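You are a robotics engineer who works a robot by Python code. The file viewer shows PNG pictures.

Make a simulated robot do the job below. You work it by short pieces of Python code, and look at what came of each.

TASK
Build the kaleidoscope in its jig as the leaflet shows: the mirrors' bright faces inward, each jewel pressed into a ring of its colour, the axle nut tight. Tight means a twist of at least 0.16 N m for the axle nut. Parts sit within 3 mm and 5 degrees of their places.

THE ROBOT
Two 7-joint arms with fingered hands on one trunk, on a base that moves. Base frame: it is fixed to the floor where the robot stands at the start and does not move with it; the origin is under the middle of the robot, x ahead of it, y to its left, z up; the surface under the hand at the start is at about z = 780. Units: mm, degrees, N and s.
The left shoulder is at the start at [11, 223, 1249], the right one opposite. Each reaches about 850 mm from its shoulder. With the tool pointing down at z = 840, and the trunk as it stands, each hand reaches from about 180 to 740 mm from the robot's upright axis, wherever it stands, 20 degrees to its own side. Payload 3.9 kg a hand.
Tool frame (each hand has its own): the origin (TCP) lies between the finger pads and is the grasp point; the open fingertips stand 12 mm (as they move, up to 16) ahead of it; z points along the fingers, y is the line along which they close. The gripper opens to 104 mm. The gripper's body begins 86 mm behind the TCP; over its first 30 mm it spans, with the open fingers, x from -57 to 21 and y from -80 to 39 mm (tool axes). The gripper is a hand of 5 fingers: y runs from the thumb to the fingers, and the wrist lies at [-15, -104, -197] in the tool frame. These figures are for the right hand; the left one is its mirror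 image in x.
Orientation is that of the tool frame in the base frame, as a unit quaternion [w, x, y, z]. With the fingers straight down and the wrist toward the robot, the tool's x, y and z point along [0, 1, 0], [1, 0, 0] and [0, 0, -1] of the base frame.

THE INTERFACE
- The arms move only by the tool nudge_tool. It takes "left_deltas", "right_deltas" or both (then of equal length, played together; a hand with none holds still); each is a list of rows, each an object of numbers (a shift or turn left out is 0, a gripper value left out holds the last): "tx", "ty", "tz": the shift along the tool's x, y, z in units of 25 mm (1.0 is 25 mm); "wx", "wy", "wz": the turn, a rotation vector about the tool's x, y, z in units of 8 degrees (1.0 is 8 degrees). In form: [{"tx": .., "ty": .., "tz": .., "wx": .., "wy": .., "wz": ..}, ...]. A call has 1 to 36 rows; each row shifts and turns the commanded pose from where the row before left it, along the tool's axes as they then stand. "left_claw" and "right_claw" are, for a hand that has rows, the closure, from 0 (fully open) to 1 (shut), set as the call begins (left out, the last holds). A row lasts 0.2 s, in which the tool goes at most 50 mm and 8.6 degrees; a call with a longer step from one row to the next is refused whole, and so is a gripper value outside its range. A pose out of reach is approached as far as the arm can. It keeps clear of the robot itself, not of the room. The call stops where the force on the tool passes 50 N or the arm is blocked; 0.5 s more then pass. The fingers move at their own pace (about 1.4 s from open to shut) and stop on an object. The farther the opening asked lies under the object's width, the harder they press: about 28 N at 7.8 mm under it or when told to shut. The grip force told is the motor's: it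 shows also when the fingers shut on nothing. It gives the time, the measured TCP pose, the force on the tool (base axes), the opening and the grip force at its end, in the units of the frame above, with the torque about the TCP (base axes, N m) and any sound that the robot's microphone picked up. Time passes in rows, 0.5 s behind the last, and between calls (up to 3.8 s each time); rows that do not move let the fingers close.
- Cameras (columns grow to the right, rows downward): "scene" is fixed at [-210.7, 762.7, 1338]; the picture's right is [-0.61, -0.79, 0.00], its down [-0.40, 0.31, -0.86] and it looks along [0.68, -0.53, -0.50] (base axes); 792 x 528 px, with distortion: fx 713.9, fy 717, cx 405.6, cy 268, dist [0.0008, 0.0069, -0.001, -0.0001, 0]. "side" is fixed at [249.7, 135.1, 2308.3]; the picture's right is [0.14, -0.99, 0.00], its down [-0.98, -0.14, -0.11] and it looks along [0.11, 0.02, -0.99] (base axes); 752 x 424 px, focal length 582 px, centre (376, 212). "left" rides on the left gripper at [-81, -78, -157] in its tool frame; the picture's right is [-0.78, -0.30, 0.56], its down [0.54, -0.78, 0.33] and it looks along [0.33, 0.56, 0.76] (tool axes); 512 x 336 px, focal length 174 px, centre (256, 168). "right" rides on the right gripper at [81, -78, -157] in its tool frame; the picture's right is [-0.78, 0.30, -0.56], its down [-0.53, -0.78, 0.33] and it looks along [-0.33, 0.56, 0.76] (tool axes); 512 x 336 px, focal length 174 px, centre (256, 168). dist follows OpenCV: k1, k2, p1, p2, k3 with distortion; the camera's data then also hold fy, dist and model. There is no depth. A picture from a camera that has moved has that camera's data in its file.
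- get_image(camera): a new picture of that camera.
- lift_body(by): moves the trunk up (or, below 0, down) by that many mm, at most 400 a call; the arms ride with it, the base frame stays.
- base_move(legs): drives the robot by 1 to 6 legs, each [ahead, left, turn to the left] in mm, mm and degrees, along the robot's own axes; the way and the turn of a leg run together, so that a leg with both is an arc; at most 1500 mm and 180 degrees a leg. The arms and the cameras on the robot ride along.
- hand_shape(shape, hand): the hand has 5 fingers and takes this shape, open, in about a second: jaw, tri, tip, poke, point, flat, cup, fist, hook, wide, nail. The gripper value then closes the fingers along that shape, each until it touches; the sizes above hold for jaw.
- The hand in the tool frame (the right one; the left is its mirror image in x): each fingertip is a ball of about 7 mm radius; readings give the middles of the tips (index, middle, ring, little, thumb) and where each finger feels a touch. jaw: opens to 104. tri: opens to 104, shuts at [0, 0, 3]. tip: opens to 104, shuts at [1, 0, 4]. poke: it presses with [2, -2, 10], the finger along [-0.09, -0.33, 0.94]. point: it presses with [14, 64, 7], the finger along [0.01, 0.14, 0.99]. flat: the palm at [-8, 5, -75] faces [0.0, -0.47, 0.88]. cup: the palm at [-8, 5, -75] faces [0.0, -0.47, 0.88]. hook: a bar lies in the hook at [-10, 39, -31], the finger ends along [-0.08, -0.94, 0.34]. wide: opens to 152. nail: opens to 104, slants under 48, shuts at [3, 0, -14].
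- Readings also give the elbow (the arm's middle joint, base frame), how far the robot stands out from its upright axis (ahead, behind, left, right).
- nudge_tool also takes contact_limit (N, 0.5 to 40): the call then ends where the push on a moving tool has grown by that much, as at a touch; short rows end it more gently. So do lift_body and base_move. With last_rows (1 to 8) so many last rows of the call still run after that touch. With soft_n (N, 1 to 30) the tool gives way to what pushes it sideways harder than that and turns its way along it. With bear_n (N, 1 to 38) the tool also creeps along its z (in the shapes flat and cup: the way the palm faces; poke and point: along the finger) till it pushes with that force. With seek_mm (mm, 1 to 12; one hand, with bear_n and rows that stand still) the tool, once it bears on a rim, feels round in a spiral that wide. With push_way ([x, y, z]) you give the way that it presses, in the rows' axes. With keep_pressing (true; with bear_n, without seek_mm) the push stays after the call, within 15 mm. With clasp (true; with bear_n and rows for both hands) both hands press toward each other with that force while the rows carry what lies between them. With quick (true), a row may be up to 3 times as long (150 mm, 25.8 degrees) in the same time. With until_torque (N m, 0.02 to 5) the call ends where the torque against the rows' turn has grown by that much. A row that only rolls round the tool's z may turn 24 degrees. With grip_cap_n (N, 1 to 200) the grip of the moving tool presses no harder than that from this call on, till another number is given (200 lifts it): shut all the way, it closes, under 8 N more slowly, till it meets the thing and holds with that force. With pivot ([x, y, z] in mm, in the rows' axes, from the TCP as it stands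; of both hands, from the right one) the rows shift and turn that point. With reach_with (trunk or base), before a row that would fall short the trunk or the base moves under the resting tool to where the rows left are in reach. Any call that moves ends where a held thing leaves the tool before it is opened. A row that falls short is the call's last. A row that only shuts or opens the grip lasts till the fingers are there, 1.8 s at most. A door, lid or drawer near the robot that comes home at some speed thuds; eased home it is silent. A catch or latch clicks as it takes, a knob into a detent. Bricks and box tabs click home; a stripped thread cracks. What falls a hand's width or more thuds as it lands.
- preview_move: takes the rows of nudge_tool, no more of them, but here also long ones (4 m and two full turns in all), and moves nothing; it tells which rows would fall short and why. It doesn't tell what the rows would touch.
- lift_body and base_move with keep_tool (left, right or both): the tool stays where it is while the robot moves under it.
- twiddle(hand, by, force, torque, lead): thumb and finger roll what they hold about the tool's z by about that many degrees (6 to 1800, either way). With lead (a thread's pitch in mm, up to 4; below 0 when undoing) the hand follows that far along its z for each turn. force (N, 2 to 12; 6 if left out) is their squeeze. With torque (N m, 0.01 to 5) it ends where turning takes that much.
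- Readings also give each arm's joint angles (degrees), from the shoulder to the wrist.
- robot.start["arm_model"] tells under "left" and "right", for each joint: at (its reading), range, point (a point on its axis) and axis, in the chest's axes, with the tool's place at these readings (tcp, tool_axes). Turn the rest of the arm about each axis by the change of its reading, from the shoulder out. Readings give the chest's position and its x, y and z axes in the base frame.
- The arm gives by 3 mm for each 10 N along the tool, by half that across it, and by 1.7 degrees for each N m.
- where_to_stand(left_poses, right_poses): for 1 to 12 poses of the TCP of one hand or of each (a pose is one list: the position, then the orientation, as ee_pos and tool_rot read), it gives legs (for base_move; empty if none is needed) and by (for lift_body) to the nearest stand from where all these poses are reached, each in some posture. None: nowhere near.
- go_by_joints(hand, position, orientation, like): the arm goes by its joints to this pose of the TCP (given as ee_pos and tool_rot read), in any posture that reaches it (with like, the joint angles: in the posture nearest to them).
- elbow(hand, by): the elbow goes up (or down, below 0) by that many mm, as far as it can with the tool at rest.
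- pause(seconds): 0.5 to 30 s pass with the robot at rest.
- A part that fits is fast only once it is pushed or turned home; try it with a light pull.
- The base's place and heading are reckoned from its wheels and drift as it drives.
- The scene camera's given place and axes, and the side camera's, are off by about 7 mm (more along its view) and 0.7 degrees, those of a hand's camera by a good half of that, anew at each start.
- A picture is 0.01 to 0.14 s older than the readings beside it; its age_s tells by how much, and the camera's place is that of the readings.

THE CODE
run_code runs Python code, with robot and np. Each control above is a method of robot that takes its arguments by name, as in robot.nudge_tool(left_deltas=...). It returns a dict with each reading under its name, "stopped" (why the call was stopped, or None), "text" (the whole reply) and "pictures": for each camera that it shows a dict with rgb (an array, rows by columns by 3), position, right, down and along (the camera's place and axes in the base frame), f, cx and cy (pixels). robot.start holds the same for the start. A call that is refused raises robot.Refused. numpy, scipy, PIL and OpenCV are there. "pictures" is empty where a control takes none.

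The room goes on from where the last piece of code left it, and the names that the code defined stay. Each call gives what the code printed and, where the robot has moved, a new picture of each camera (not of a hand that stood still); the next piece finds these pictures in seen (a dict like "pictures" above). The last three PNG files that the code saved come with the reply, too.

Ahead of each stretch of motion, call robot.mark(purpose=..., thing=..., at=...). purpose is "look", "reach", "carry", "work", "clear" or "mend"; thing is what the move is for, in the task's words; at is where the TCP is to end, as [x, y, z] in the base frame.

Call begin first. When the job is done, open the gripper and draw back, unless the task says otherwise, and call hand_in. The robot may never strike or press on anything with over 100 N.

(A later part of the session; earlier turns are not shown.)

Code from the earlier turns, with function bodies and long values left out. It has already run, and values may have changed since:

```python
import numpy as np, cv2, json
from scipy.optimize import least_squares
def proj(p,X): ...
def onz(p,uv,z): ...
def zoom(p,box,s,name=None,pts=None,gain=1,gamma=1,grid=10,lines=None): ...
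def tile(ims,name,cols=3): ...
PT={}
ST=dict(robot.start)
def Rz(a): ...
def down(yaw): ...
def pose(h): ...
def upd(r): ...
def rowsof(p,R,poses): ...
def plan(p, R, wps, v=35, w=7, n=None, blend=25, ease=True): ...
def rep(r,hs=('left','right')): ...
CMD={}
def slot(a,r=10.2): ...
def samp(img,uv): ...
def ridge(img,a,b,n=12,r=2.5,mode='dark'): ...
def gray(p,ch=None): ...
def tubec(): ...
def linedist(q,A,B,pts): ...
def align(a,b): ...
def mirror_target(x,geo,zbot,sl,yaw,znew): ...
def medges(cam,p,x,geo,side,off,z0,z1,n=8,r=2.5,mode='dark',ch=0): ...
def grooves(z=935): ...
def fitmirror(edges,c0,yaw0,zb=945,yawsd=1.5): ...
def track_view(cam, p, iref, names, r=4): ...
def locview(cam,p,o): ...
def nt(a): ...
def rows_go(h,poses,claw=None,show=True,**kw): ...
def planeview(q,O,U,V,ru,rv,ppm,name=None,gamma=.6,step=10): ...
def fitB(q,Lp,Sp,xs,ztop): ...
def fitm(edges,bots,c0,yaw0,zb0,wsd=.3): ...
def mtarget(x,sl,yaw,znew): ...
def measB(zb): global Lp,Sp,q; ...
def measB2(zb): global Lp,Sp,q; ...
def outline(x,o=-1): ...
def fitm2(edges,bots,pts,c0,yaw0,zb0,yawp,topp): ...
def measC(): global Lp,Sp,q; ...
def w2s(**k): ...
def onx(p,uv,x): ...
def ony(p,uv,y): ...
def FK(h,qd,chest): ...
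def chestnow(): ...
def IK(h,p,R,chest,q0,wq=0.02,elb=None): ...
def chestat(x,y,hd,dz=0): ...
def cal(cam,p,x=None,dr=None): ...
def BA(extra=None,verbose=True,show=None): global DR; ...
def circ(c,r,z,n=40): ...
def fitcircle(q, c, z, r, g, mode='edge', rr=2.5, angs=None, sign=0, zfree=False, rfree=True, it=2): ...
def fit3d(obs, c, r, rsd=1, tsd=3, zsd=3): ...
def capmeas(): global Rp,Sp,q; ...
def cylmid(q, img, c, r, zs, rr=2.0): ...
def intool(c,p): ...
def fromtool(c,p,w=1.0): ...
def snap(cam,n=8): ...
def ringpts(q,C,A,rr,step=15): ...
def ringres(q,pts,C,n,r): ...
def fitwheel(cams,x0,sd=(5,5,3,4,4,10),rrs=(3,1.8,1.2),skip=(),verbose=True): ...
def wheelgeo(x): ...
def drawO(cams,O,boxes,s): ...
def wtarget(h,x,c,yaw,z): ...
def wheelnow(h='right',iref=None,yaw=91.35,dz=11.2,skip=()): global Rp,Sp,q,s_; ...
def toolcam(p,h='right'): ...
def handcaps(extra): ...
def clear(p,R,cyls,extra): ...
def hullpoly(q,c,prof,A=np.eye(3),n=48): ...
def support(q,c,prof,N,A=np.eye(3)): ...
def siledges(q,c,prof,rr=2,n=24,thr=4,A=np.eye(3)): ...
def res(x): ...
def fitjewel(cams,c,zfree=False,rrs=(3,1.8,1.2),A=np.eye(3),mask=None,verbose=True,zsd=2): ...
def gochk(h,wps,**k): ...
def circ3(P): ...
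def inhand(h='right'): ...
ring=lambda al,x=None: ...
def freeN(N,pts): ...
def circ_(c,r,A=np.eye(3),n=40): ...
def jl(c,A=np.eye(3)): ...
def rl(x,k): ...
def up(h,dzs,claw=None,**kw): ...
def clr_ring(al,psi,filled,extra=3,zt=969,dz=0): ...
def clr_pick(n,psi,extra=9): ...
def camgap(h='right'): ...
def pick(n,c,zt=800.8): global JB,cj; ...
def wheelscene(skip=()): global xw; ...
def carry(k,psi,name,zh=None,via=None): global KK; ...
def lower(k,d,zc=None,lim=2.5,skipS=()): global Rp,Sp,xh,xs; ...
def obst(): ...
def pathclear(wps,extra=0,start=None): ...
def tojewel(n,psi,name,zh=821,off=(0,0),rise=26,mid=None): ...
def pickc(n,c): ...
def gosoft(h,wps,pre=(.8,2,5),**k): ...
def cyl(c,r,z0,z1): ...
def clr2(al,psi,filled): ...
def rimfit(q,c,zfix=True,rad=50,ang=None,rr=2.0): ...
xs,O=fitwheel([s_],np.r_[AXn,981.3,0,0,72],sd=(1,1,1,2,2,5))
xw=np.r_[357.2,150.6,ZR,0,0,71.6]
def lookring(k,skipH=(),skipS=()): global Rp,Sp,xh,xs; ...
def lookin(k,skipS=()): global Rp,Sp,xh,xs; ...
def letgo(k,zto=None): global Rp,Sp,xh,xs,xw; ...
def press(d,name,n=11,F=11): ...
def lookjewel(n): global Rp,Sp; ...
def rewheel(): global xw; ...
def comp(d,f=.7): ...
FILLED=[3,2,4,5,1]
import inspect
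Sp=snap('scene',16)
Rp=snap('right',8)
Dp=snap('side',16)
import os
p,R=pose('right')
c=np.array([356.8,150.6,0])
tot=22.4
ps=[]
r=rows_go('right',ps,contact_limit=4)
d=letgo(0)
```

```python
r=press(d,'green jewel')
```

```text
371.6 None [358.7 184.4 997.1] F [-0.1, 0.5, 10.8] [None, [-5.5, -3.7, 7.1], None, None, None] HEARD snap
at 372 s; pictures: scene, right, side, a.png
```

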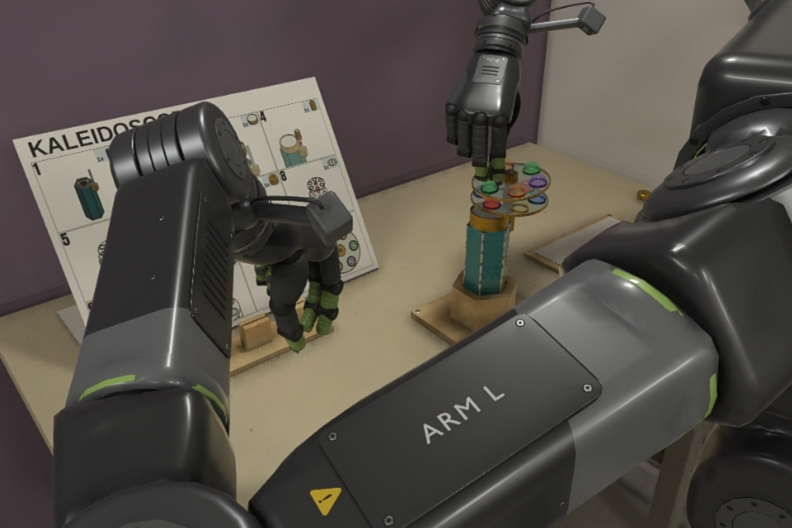

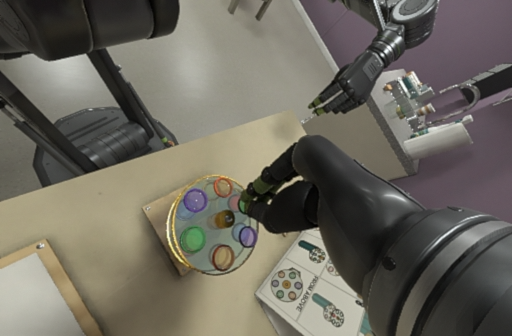

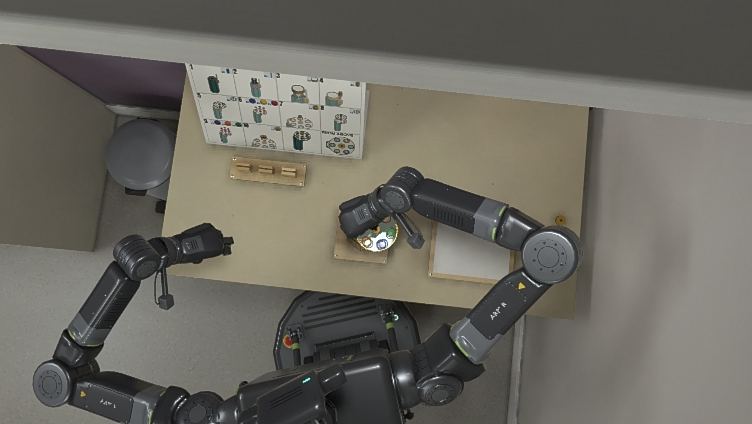

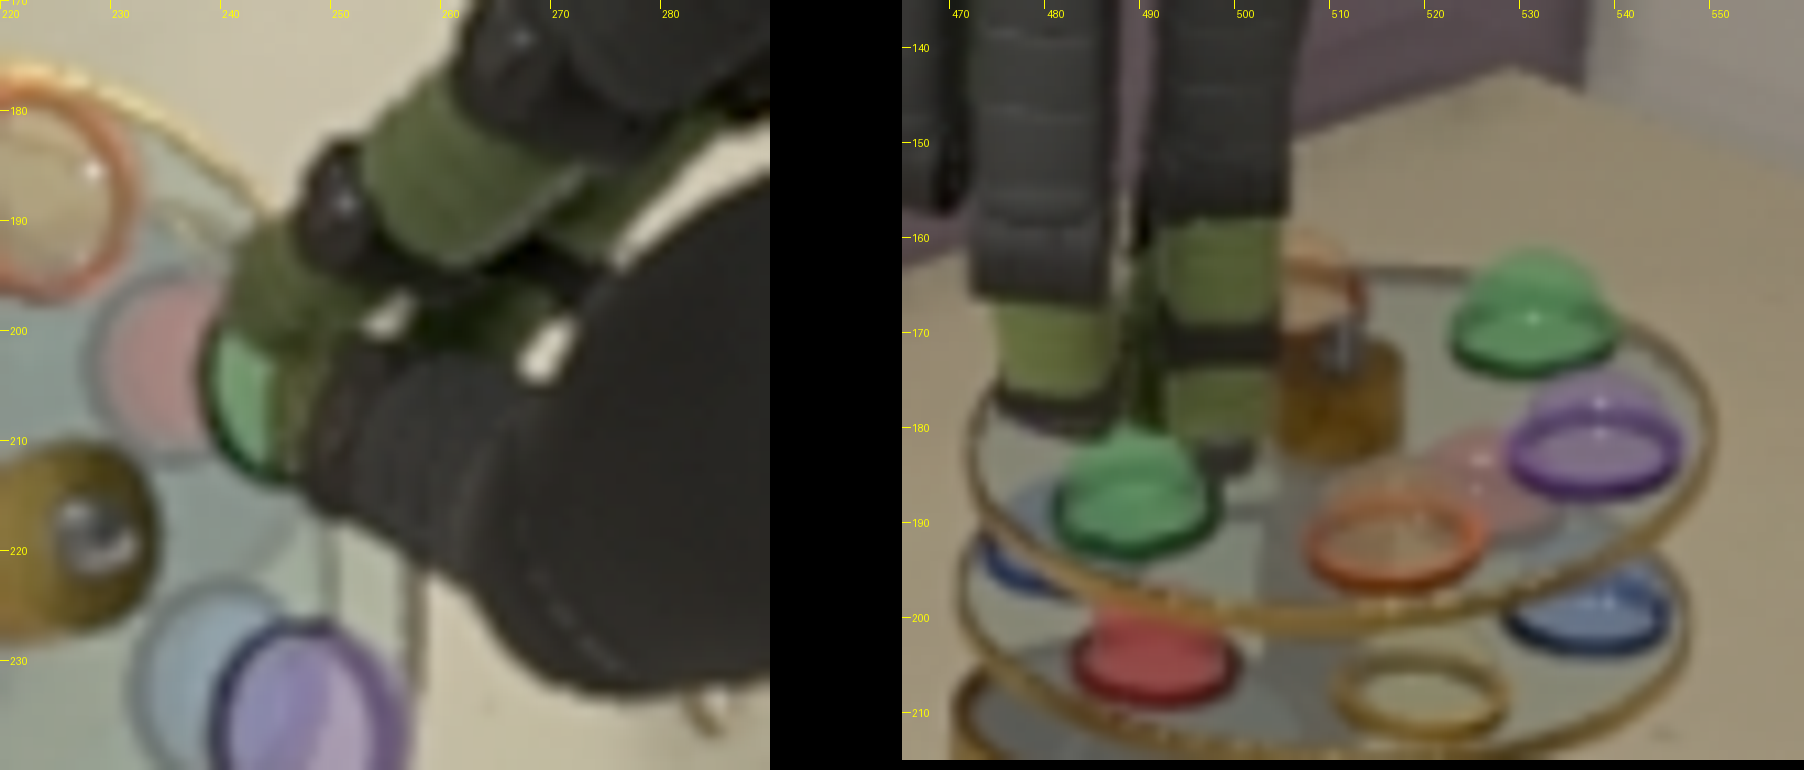

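```python
FILLED.append(0)
Sp=snap('scene',24); Dp=snap('side',24); Lp=snap('left',16)
qs,qd=cal('scene',Sp),cal('side',Dp)
n=PT['nut']
L=lambda q:[proj(q,c) for c in cyl(n,15,782.7,794)]
print(proj(qs,n),proj(qd,n))
u,v=proj(qs,n)[0]; a=zoom(Sp,(u-20,v-15,u+20,v+20),18,lines=L(qs)); a0=zoom(Sp,(u-20,v-15,u+20,v+20),18)
u,v=proj(qd,n)[0]; b=zoom(Dp,(u-18,v-18,u+18,v+18),18,lines=L(qd)); b0=zoom(Dp,(u-18,v-18,u+18,v+18),18)
tile([a0,b0,a,b],'a.png',2)
zoom(Dp,(195,100,370,165),9,'b.png')
zoom(Lp,(0,0,512,336),3,'c.png',grid=50)
print(sorted(os.listdir('pics'))[:10],len(os.listdir('pics')))
```

```text
[[644.85 192.81]] [[561.09 220.31]]
['000_left.json', '000_left.png', '000_right.json', '000_right.png', '000_scene.json', '000_scene.png', '000_side.json', '000_side.png', '001_left.json', '001_left.png'] 8676
at 372 s; pictures: a.png, b.png, c.png
```

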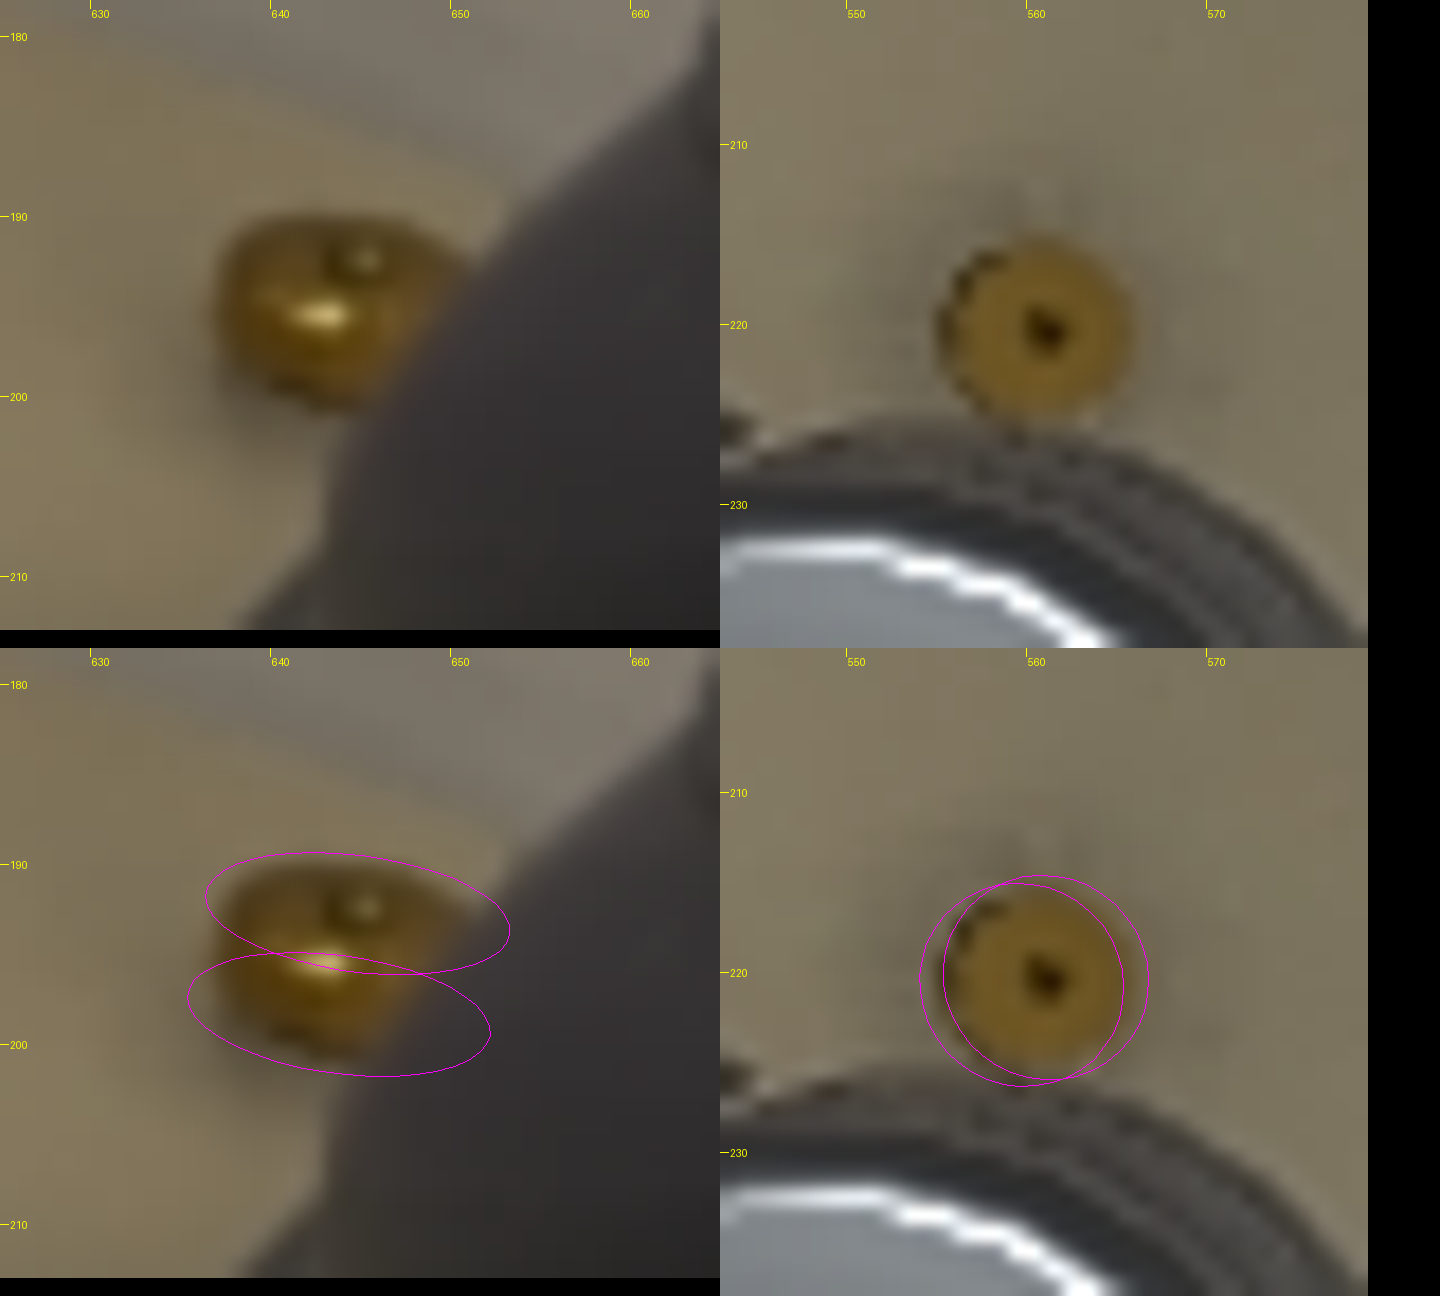

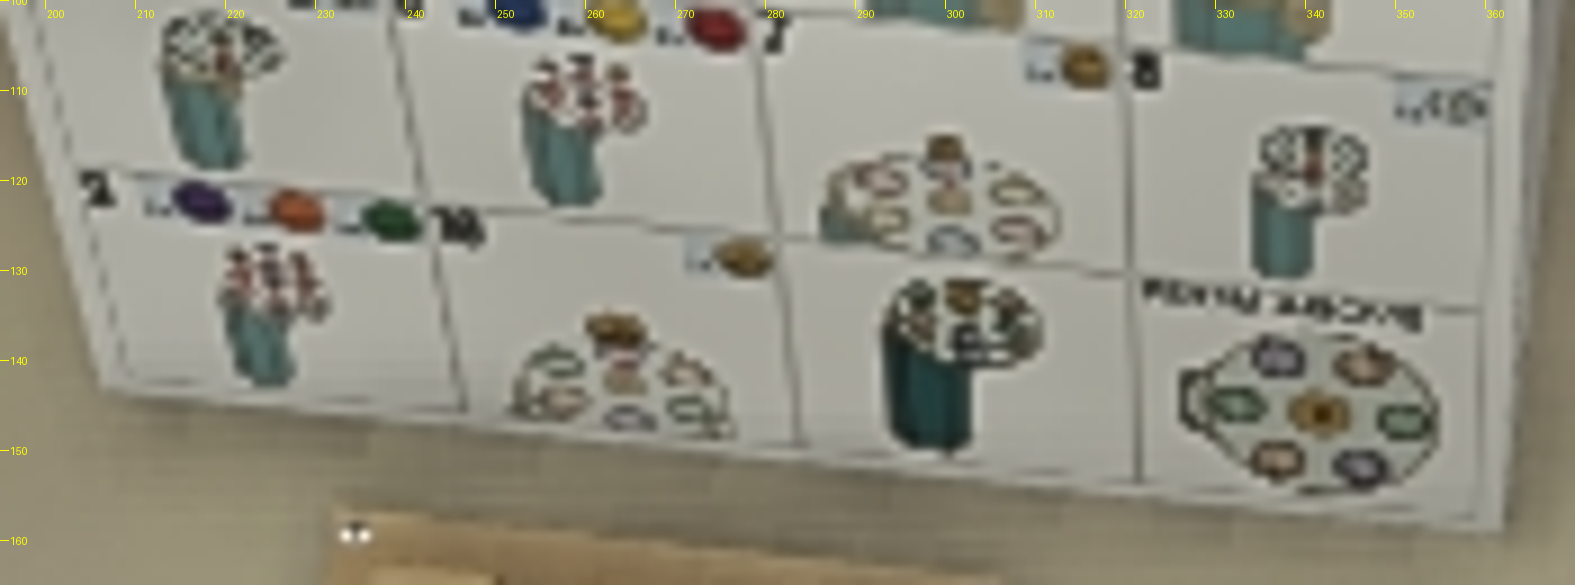

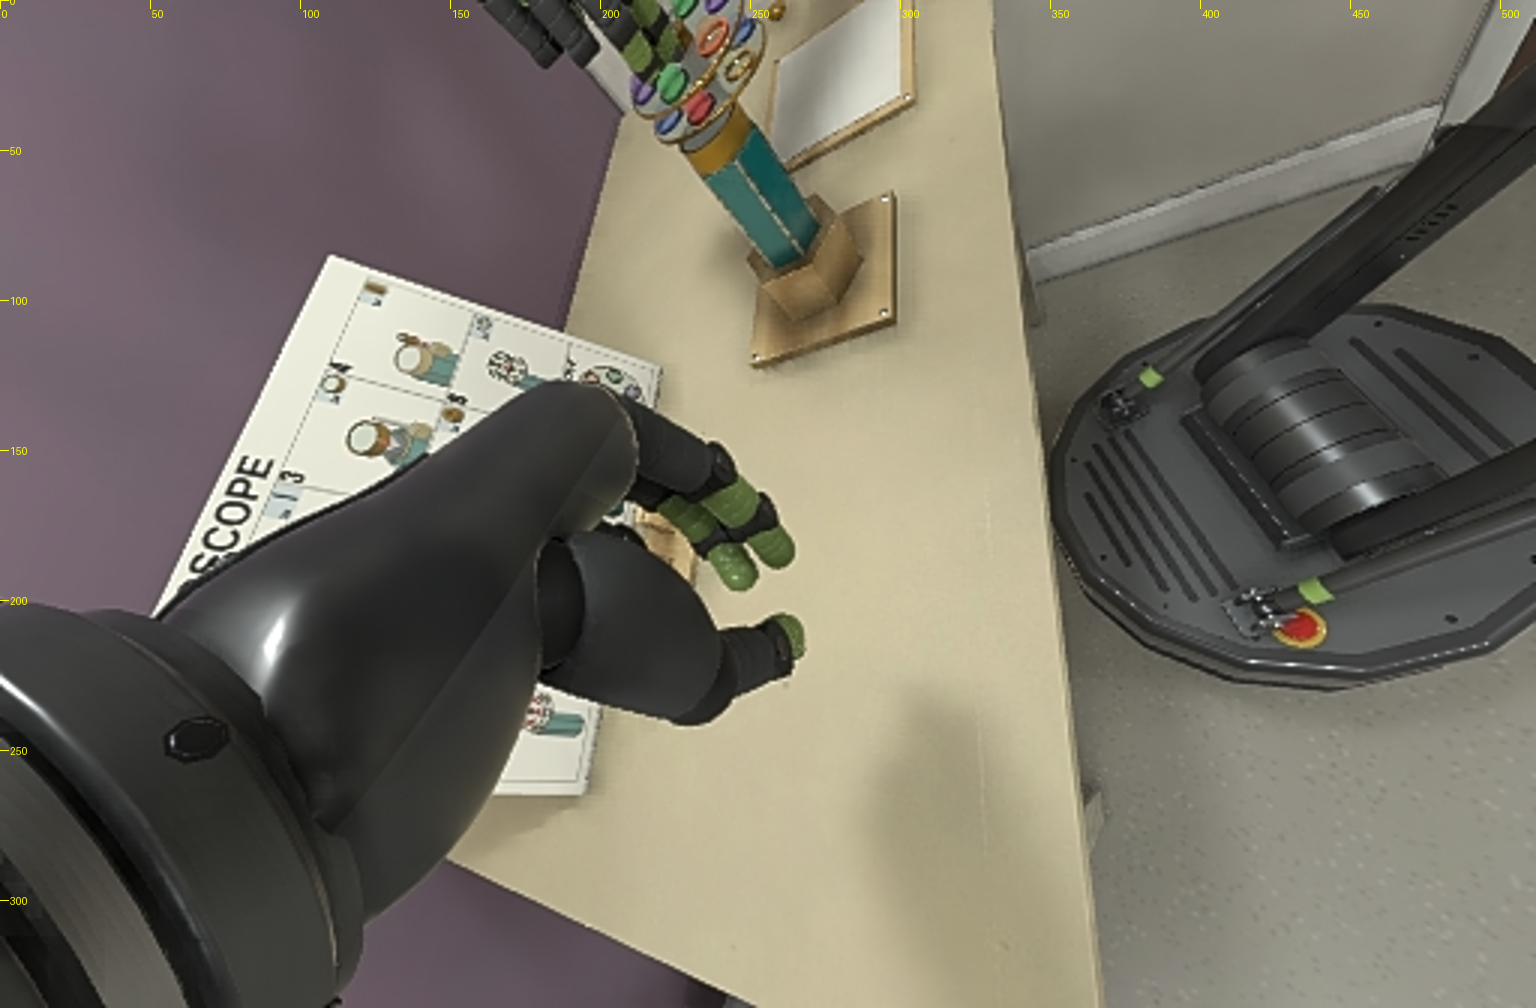

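```python
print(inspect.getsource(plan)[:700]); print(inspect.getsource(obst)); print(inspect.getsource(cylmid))
p,R=pose('right')
wps=[(np.array([360,180,1030.]),down(120)),(np.array([385,50,1025.]),down(84)),(np.array([463,-290,880.]),down(2)),(np.array([463,-325.3,835.]),down(0))]
pathclear(wps,start=(p+[0,0,5],R))
ps=[(p+[0,0,z],R) for z in (.8,2,5)]; ps+=plan(ps[-1][0],R,wps,v=34,w=6.5,blend=40)
print(len(ps)); print(robot.preview_move(right_deltas=rowsof(p,R,ps))['text'])
print('min wrist y',min((a+b@[-15,-104,-197])[1] for a,b in ps))
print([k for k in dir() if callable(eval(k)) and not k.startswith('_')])
```

```text
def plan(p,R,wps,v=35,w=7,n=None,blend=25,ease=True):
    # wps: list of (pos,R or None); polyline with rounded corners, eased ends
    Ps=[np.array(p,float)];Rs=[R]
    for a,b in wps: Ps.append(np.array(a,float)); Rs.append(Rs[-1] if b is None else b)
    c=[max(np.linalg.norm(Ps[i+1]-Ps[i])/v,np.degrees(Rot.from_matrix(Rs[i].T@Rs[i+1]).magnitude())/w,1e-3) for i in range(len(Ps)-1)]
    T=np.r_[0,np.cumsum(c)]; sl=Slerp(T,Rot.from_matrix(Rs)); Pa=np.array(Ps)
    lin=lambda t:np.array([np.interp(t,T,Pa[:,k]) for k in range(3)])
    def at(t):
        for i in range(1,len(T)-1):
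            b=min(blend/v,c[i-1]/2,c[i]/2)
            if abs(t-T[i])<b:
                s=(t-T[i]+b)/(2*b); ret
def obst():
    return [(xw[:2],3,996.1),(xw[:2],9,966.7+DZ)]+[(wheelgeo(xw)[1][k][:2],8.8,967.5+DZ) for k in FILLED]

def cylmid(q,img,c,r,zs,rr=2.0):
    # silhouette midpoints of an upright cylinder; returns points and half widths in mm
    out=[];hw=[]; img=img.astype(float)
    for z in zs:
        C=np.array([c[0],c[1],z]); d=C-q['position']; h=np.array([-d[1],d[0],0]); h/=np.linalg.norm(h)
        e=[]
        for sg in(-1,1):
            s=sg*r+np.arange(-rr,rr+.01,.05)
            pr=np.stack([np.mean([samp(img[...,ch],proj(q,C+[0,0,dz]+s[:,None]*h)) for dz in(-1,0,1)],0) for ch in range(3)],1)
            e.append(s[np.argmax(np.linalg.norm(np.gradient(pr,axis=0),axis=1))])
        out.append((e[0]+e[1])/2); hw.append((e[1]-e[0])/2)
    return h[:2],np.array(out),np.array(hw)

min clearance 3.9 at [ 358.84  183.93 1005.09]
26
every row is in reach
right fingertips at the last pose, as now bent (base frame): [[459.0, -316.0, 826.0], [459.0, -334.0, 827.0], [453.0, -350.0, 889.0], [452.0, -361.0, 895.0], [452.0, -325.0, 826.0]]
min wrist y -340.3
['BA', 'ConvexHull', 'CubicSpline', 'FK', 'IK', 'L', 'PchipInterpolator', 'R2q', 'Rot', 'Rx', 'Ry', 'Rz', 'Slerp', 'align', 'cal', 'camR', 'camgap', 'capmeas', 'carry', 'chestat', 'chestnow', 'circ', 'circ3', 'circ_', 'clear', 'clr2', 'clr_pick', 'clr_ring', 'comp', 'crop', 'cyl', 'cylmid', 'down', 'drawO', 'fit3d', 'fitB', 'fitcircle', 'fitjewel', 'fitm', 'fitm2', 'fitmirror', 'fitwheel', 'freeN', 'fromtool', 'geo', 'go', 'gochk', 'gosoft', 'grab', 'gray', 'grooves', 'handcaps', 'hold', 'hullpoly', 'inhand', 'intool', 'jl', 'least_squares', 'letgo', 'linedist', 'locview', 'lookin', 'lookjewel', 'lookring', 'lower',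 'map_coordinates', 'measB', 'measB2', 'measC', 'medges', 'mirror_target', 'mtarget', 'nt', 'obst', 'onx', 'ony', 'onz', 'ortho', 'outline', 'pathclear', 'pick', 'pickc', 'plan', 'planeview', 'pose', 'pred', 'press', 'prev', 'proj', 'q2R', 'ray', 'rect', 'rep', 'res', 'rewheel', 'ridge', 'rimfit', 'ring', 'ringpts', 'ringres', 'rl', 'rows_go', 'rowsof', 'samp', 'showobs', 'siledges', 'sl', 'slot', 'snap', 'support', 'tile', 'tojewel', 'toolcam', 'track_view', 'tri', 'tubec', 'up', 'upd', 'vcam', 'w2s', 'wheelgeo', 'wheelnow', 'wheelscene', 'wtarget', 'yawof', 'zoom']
at 372 s; pictures: scene, side
```

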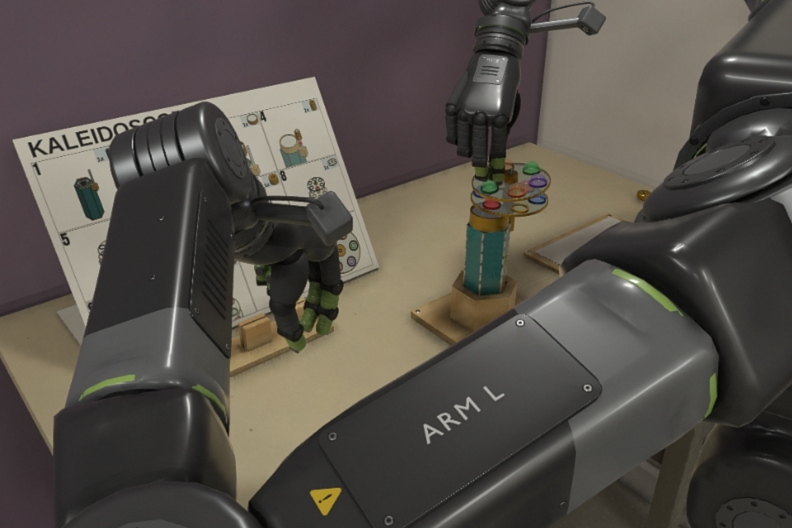

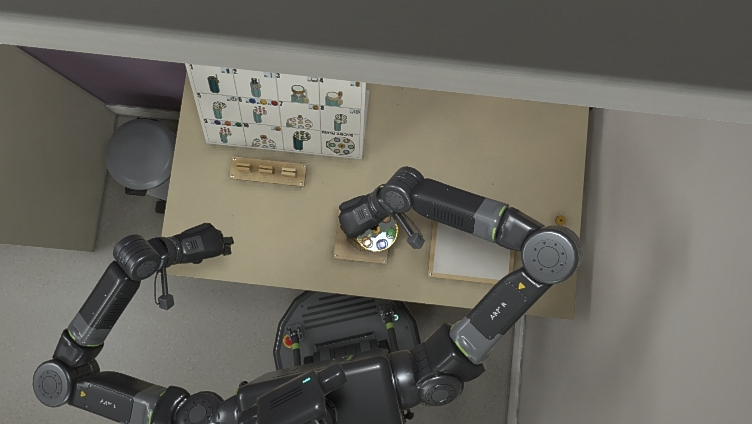

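```python
robot.mark(purpose='reach',thing='axle nut',at=[463,-325.3,835])
r=rows_go('right',ps); CMD['right']=ps[-1]
print('camgap',camgap())
if r['stopped'] is None:
    r=upd(robot.hand_shape(shape='tip',hand='right')); rep(r,('right',)); print(r['right_fingertips'])
    Rp=snap('right',16); Sp=snap('scene',16); q=cal('right',Rp)
    u,v=proj(q,PT['nut'])[0]
    tile([zoom(Rp,(u-30,v-30,u+30,v+30),13),zoom(Rp,(u-30,v-30,u+30,v+30),13,lines=[proj(q,c) for c in cyl(PT['nut'],13,782.7,794)])],'a.png')
    zoom(Sp,(465,145,560,225),10,'b.png',gamma=.8)
    print(wheelscene())
```

```text
err [-5.2 -1.5 -6.3]
t 377.9 stopped: None {"right joints allow a turn about the tool's z of": [230.0, -150.0]}
  right [ 457.8 -326.8  828.7] yaw 0.0 z [-0.007, 0.001, -1.0] F [1.1, 0.3, 0.3] M [0.03, 0.02, 0.01] open 0.0 grip 11.9 
    q [-22.0, 41.7, 55.4, 95.1, 56.3, -73.1, -15.5] elbow [77.5, -248.9, 944.6]
camgap 105.88866822780766
t 378.8 stopped: None {}
  right [ 458.1 -326.7  828.7] yaw 0.0 z [-0.006, 0.003, -1.0] F [1.0, 0.3, -0.1] M [0.03, 0.01, -0.02] open 94.9 grip 0.0 
    q [-22.0, 41.8, 55.3, 95.1, 56.3, -73.1, -15.5] elbow [77.5, -248.9, 944.6]
[[1.0, 51.2, 3.4], [-9.6, -5.0, -45.6], [-24.8, -7.2, -56.5], [-36.3, -7.7, -63.4], [0.4, -56.8, 2.8]]
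wheel [356.88 150.43 981.61  -0.12   0.05  86.83] n 117 med 0.48 sd [0.26 0.27 0.15 0.17 0.16 0.32]
[356.88 150.43 981.61  -0.12   0.05  86.83]
at 399 s; pictures: scene, right, side, a.png, b.png
```

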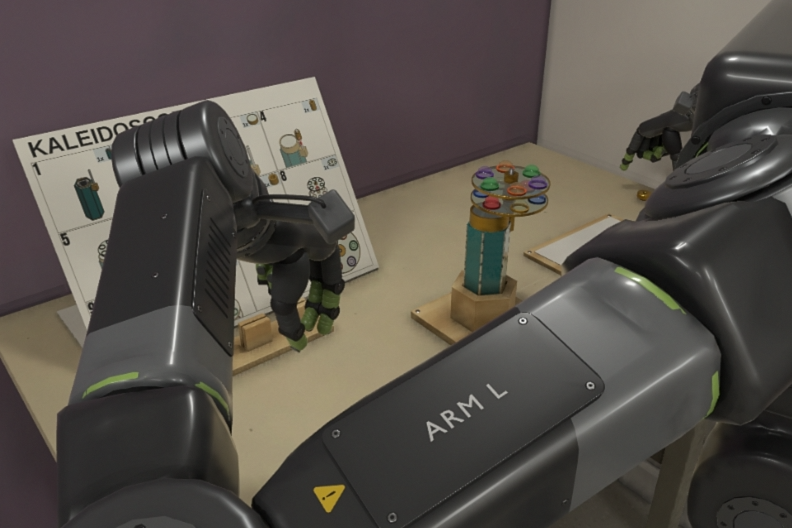

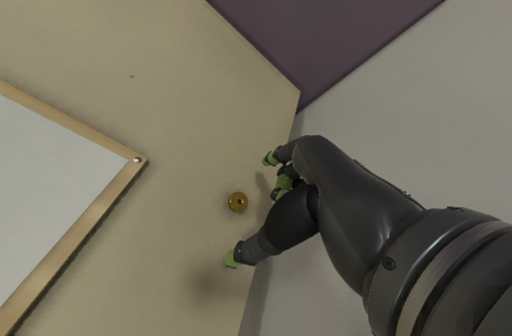

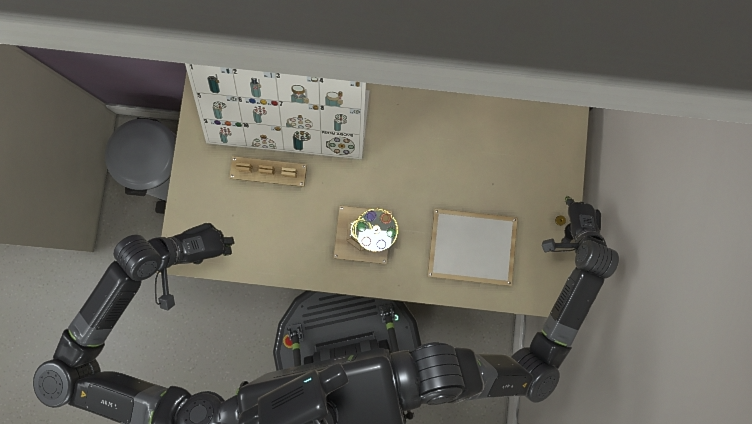

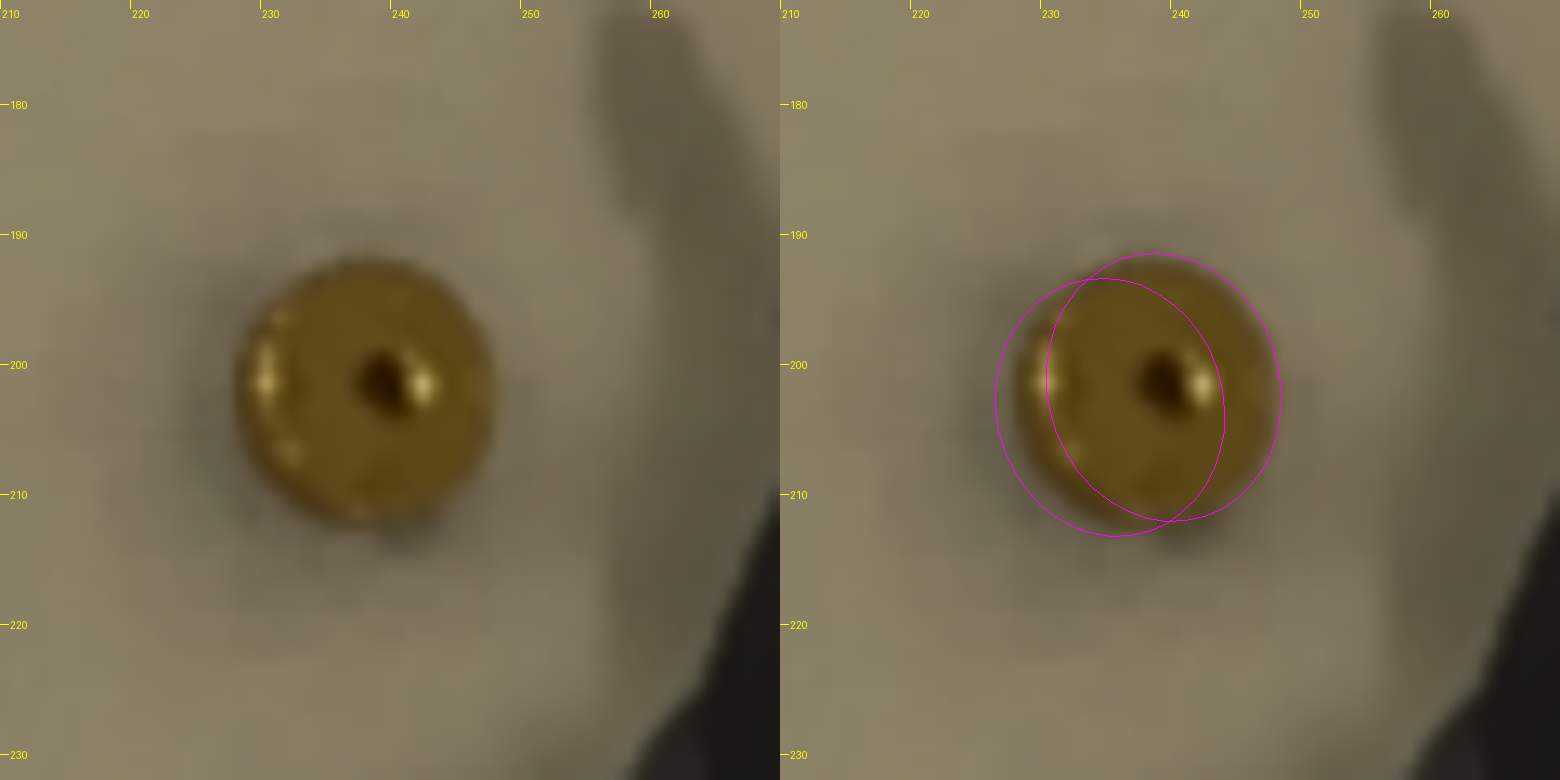

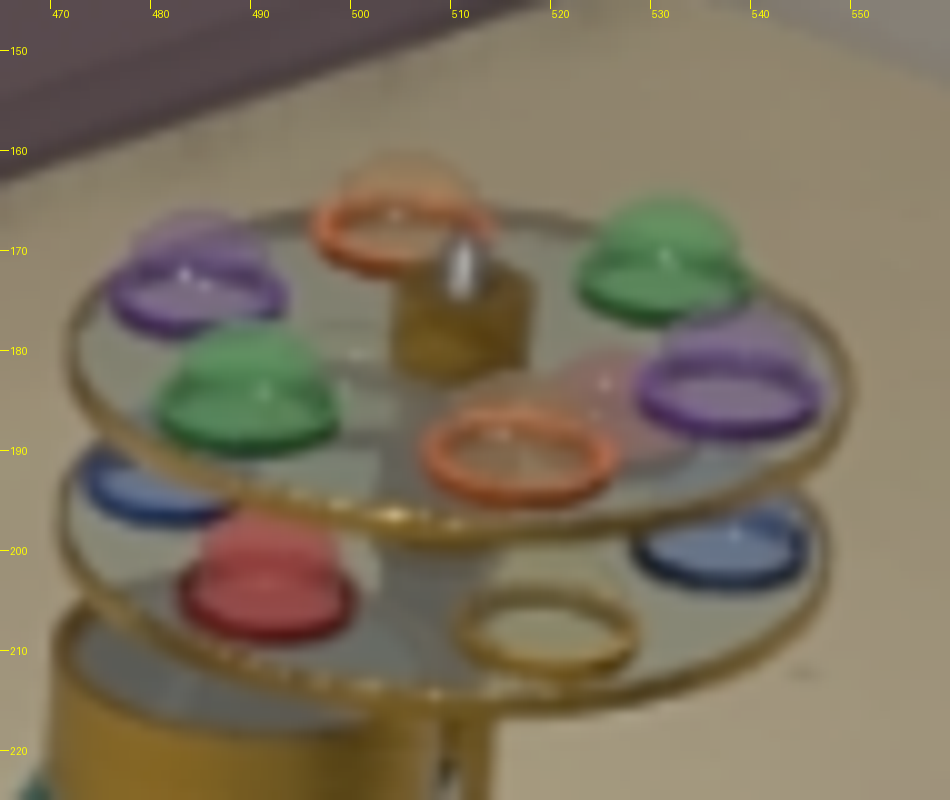

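```python
r=upd(robot.get_image(camera='right')) if False else None
print(pose('right')[0], ST['right_opening'])
for z in (791,793,795): print(z,onz(q,(240,201.6),z))
```

```text
[ 458.1 -326.7  828.7] 94.9
791 [ 464.31 -326.76  791.  ]
793 [ 463.46 -325.93  793.  ]
795 [ 462.62 -325.1   795.  ]
at 399 s; pictures: none, as the robot has not moved
```

```python
def nutprof(r,H,b=2.0): return [(r-b,0),(r-b*.3,b*.3),(r,b),(r,H-b),(r-b*.3,H-b*.3),(r-b,H)]
def fitnut(q,x0,free=(0,1,3,4),rrs=(2,1.2),mask=None,A=np.eye(3)):
    x=np.array(x0,float); free=list(free)
    for rr in rrs:
        N,pts=siledges(q,x[:3],nutprof(x[3],x[4]),rr=rr,n=36,A=A)
        if mask is not None: ok=mask(N,pts); N,pts=N[ok],pts[ok]
        def res(y):
            z=x.copy(); z[free]=y; h,U=support(q,z[:3],nutprof(z[3],z[4]),N,A); return ((pts*N).sum(1)-h)/.25
        s=least_squares(res,x[free],loss='cauchy'); x[free]=s.x
    print('nut',x,'n',len(N),'med %.2f'%np.median(np.abs(s.fun))); return x,pts
for H in (8,10,12):
    x,pts=fitnut(q,[463,-325.5,782.7,12.5,H],free=(0,1,3))
x,pts=fitnut(q,[463,-325.5,782.7,12.5,10])
qs=cal('scene',Sp)
u,v=proj(qs,x[:3]+[0,0,5])[0]
tile([zoom(Rp,(220,184,256,220),22,pts=pts,lines=[hullpoly(q,x[:3],nutprof(x[3],x[4]))]),zoom(Sp,(u-18,v-18,u+18,v+18),22,lines=[hullpoly(qs,x[:3],nutprof(x[3],x[4]))])],'a.png')
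```

```text
nut [ 464.25 -326.69  782.7    13.45    8.  ] n 36 med 0.49
nut [ 463.8  -326.22  782.7    13.02   10.  ] n 36 med 0.34
nut [ 463.38 -325.72  782.7    12.52   12.  ] n 36 med 0.41
nut [ 463.88 -326.31  782.7    13.11    9.55] n 36 med 0.41
at 399 s; pictures: a.png
```

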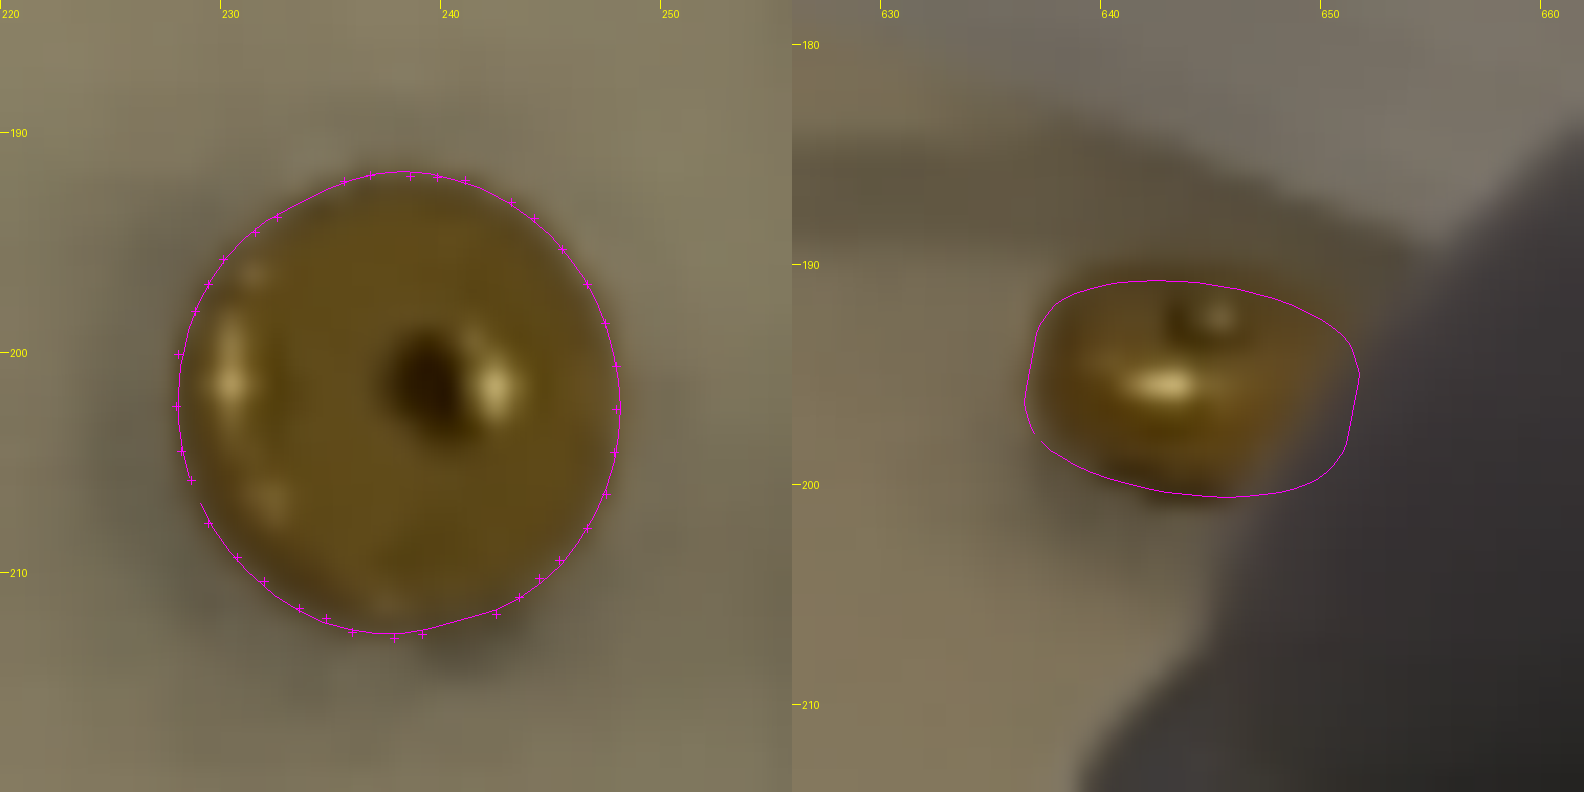

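```python
NUT=np.array([463.4,-325.8,782.7])
T=np.array([463.9,-326.5]); Rg=down(0)
robot.mark(purpose='reach',thing='axle nut',at=[T[0],T[1],796])
p,R=pose('right')
ps=[(np.r_[p[:2]+(T-p[:2])*f,z],Rg) for f,z in ((.4,824),(.8,817),(1,810),(1,804),(1,800),(1,797.5))]
r=rows_go('right',ps,claw=1-40/104,contact_limit=4); CMD['right']=ps[-1]
print(r['right_fingertips'])
Rp=snap('right',16); q=cal('right',Rp); p,R=pose('right')
def nomask(N,pts): return np.ones(len(N),bool)
x,pts=fitnut(q,np.r_[NUT,12.6,11.5],free=(0,1)); print('in tool',R.T@(x[:3]-p))
zoom(Rp,(215,165,295,240),12,'a.png',pts=pts,lines=[hullpoly(q,x[:3],nutprof(x[3],x[4]))],gamma=.8)
```

```text
err [1.2 1.5 1.2]
t 401.5 stopped: None {"right joints allow a turn about the tool's z of": [220.0, -140.0]}
  right [ 465.1 -325.   798.7] yaw -0.3 z [-0.0, -0.006, -1.0] F [-0.8, 0.1, 0.0] M [0.0, -0.02, 0.03] open 38.0 grip 0.1 
    q [-20.4, 40.2, 51.9, 91.9, 54.5, -68.7, -17.1] elbow [80.9, -238.2, 934.5]
[[-0.6, 26.4, 4.3], [-8.1, -4.7, -47.4], [-25.0, -6.8, -54.5], [-35.9, -8.0, -62.5], [-0.4, -28.1, 2.8]]
nut [ 464.4  -325.35  782.7    12.6    11.5 ] n 36 med 0.42
in tool [-0.26 -0.69 16.  ]
at 402 s; pictures: scene, right, side, a.png
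```

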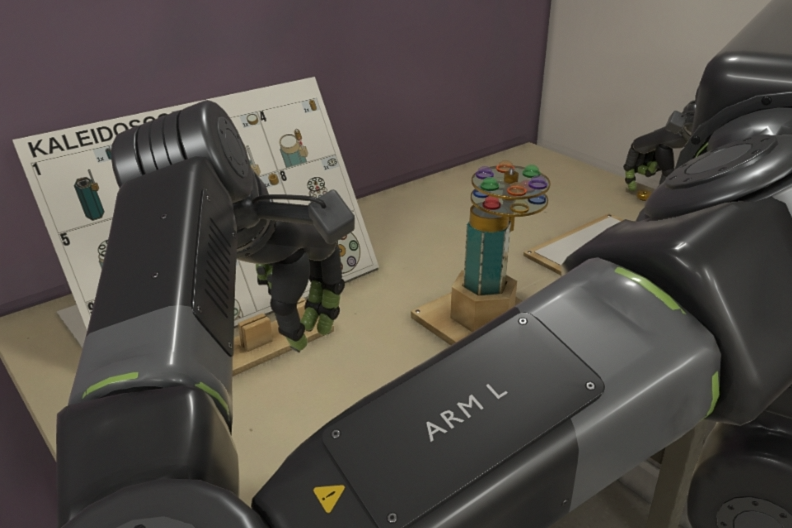

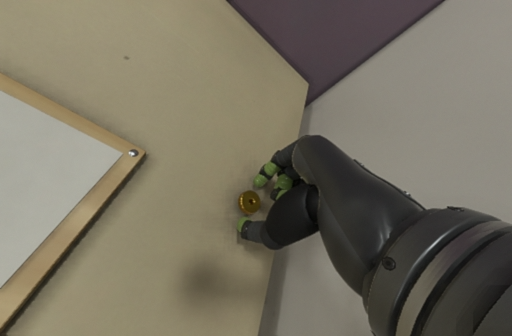

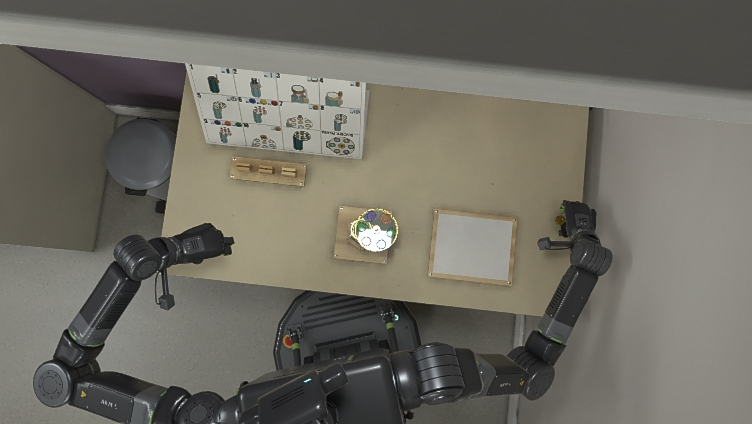

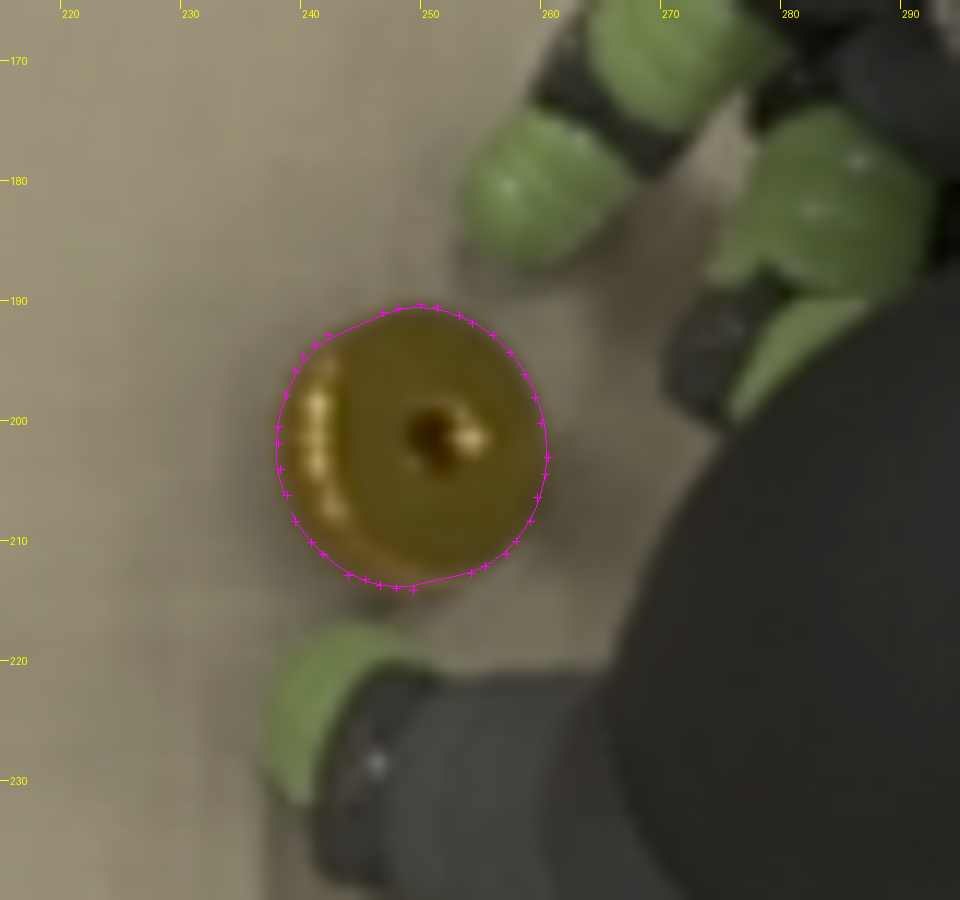

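```python
robot.mark(purpose='reach',thing='axle nut',at=[465,-325,794.6])
r=upd(robot.nudge_tool(right_deltas=[{'tz':2.0/25,'tx':.2/25},{'tz':1.2/25,'tx':.2/25},{'tz':.6/25}],right_claw=1-33/104,contact_limit=2.5)); rep(r,('right',)); print(r['right_fingertips'],r.get('right_touch'))
```

```text
t 402.4 stopped: None {"right joints allow a turn about the tool's z of": [220.0, -140.0]}
  right [ 465.2 -324.9  794.7] yaw -0.3 z [-0.0, -0.006, -1.0] F [0.3, -0.4, -0.2] M [0.0, -0.01, 0.02] open 33.7 grip 0.0 
    q [-20.4, 39.9, 51.6, 91.8, 54.3, -68.3, -17.2] elbow [75.8, -237.4, 936.7]
[[1.8, 24.1, 3.7], [-8.1, -4.7, -47.4], [-25.0, -6.8, -54.5], [-35.6, -8.1, -61.4], [-0.6, -24.5, 3.6]] None
at 402 s; pictures: scene, right, side
```

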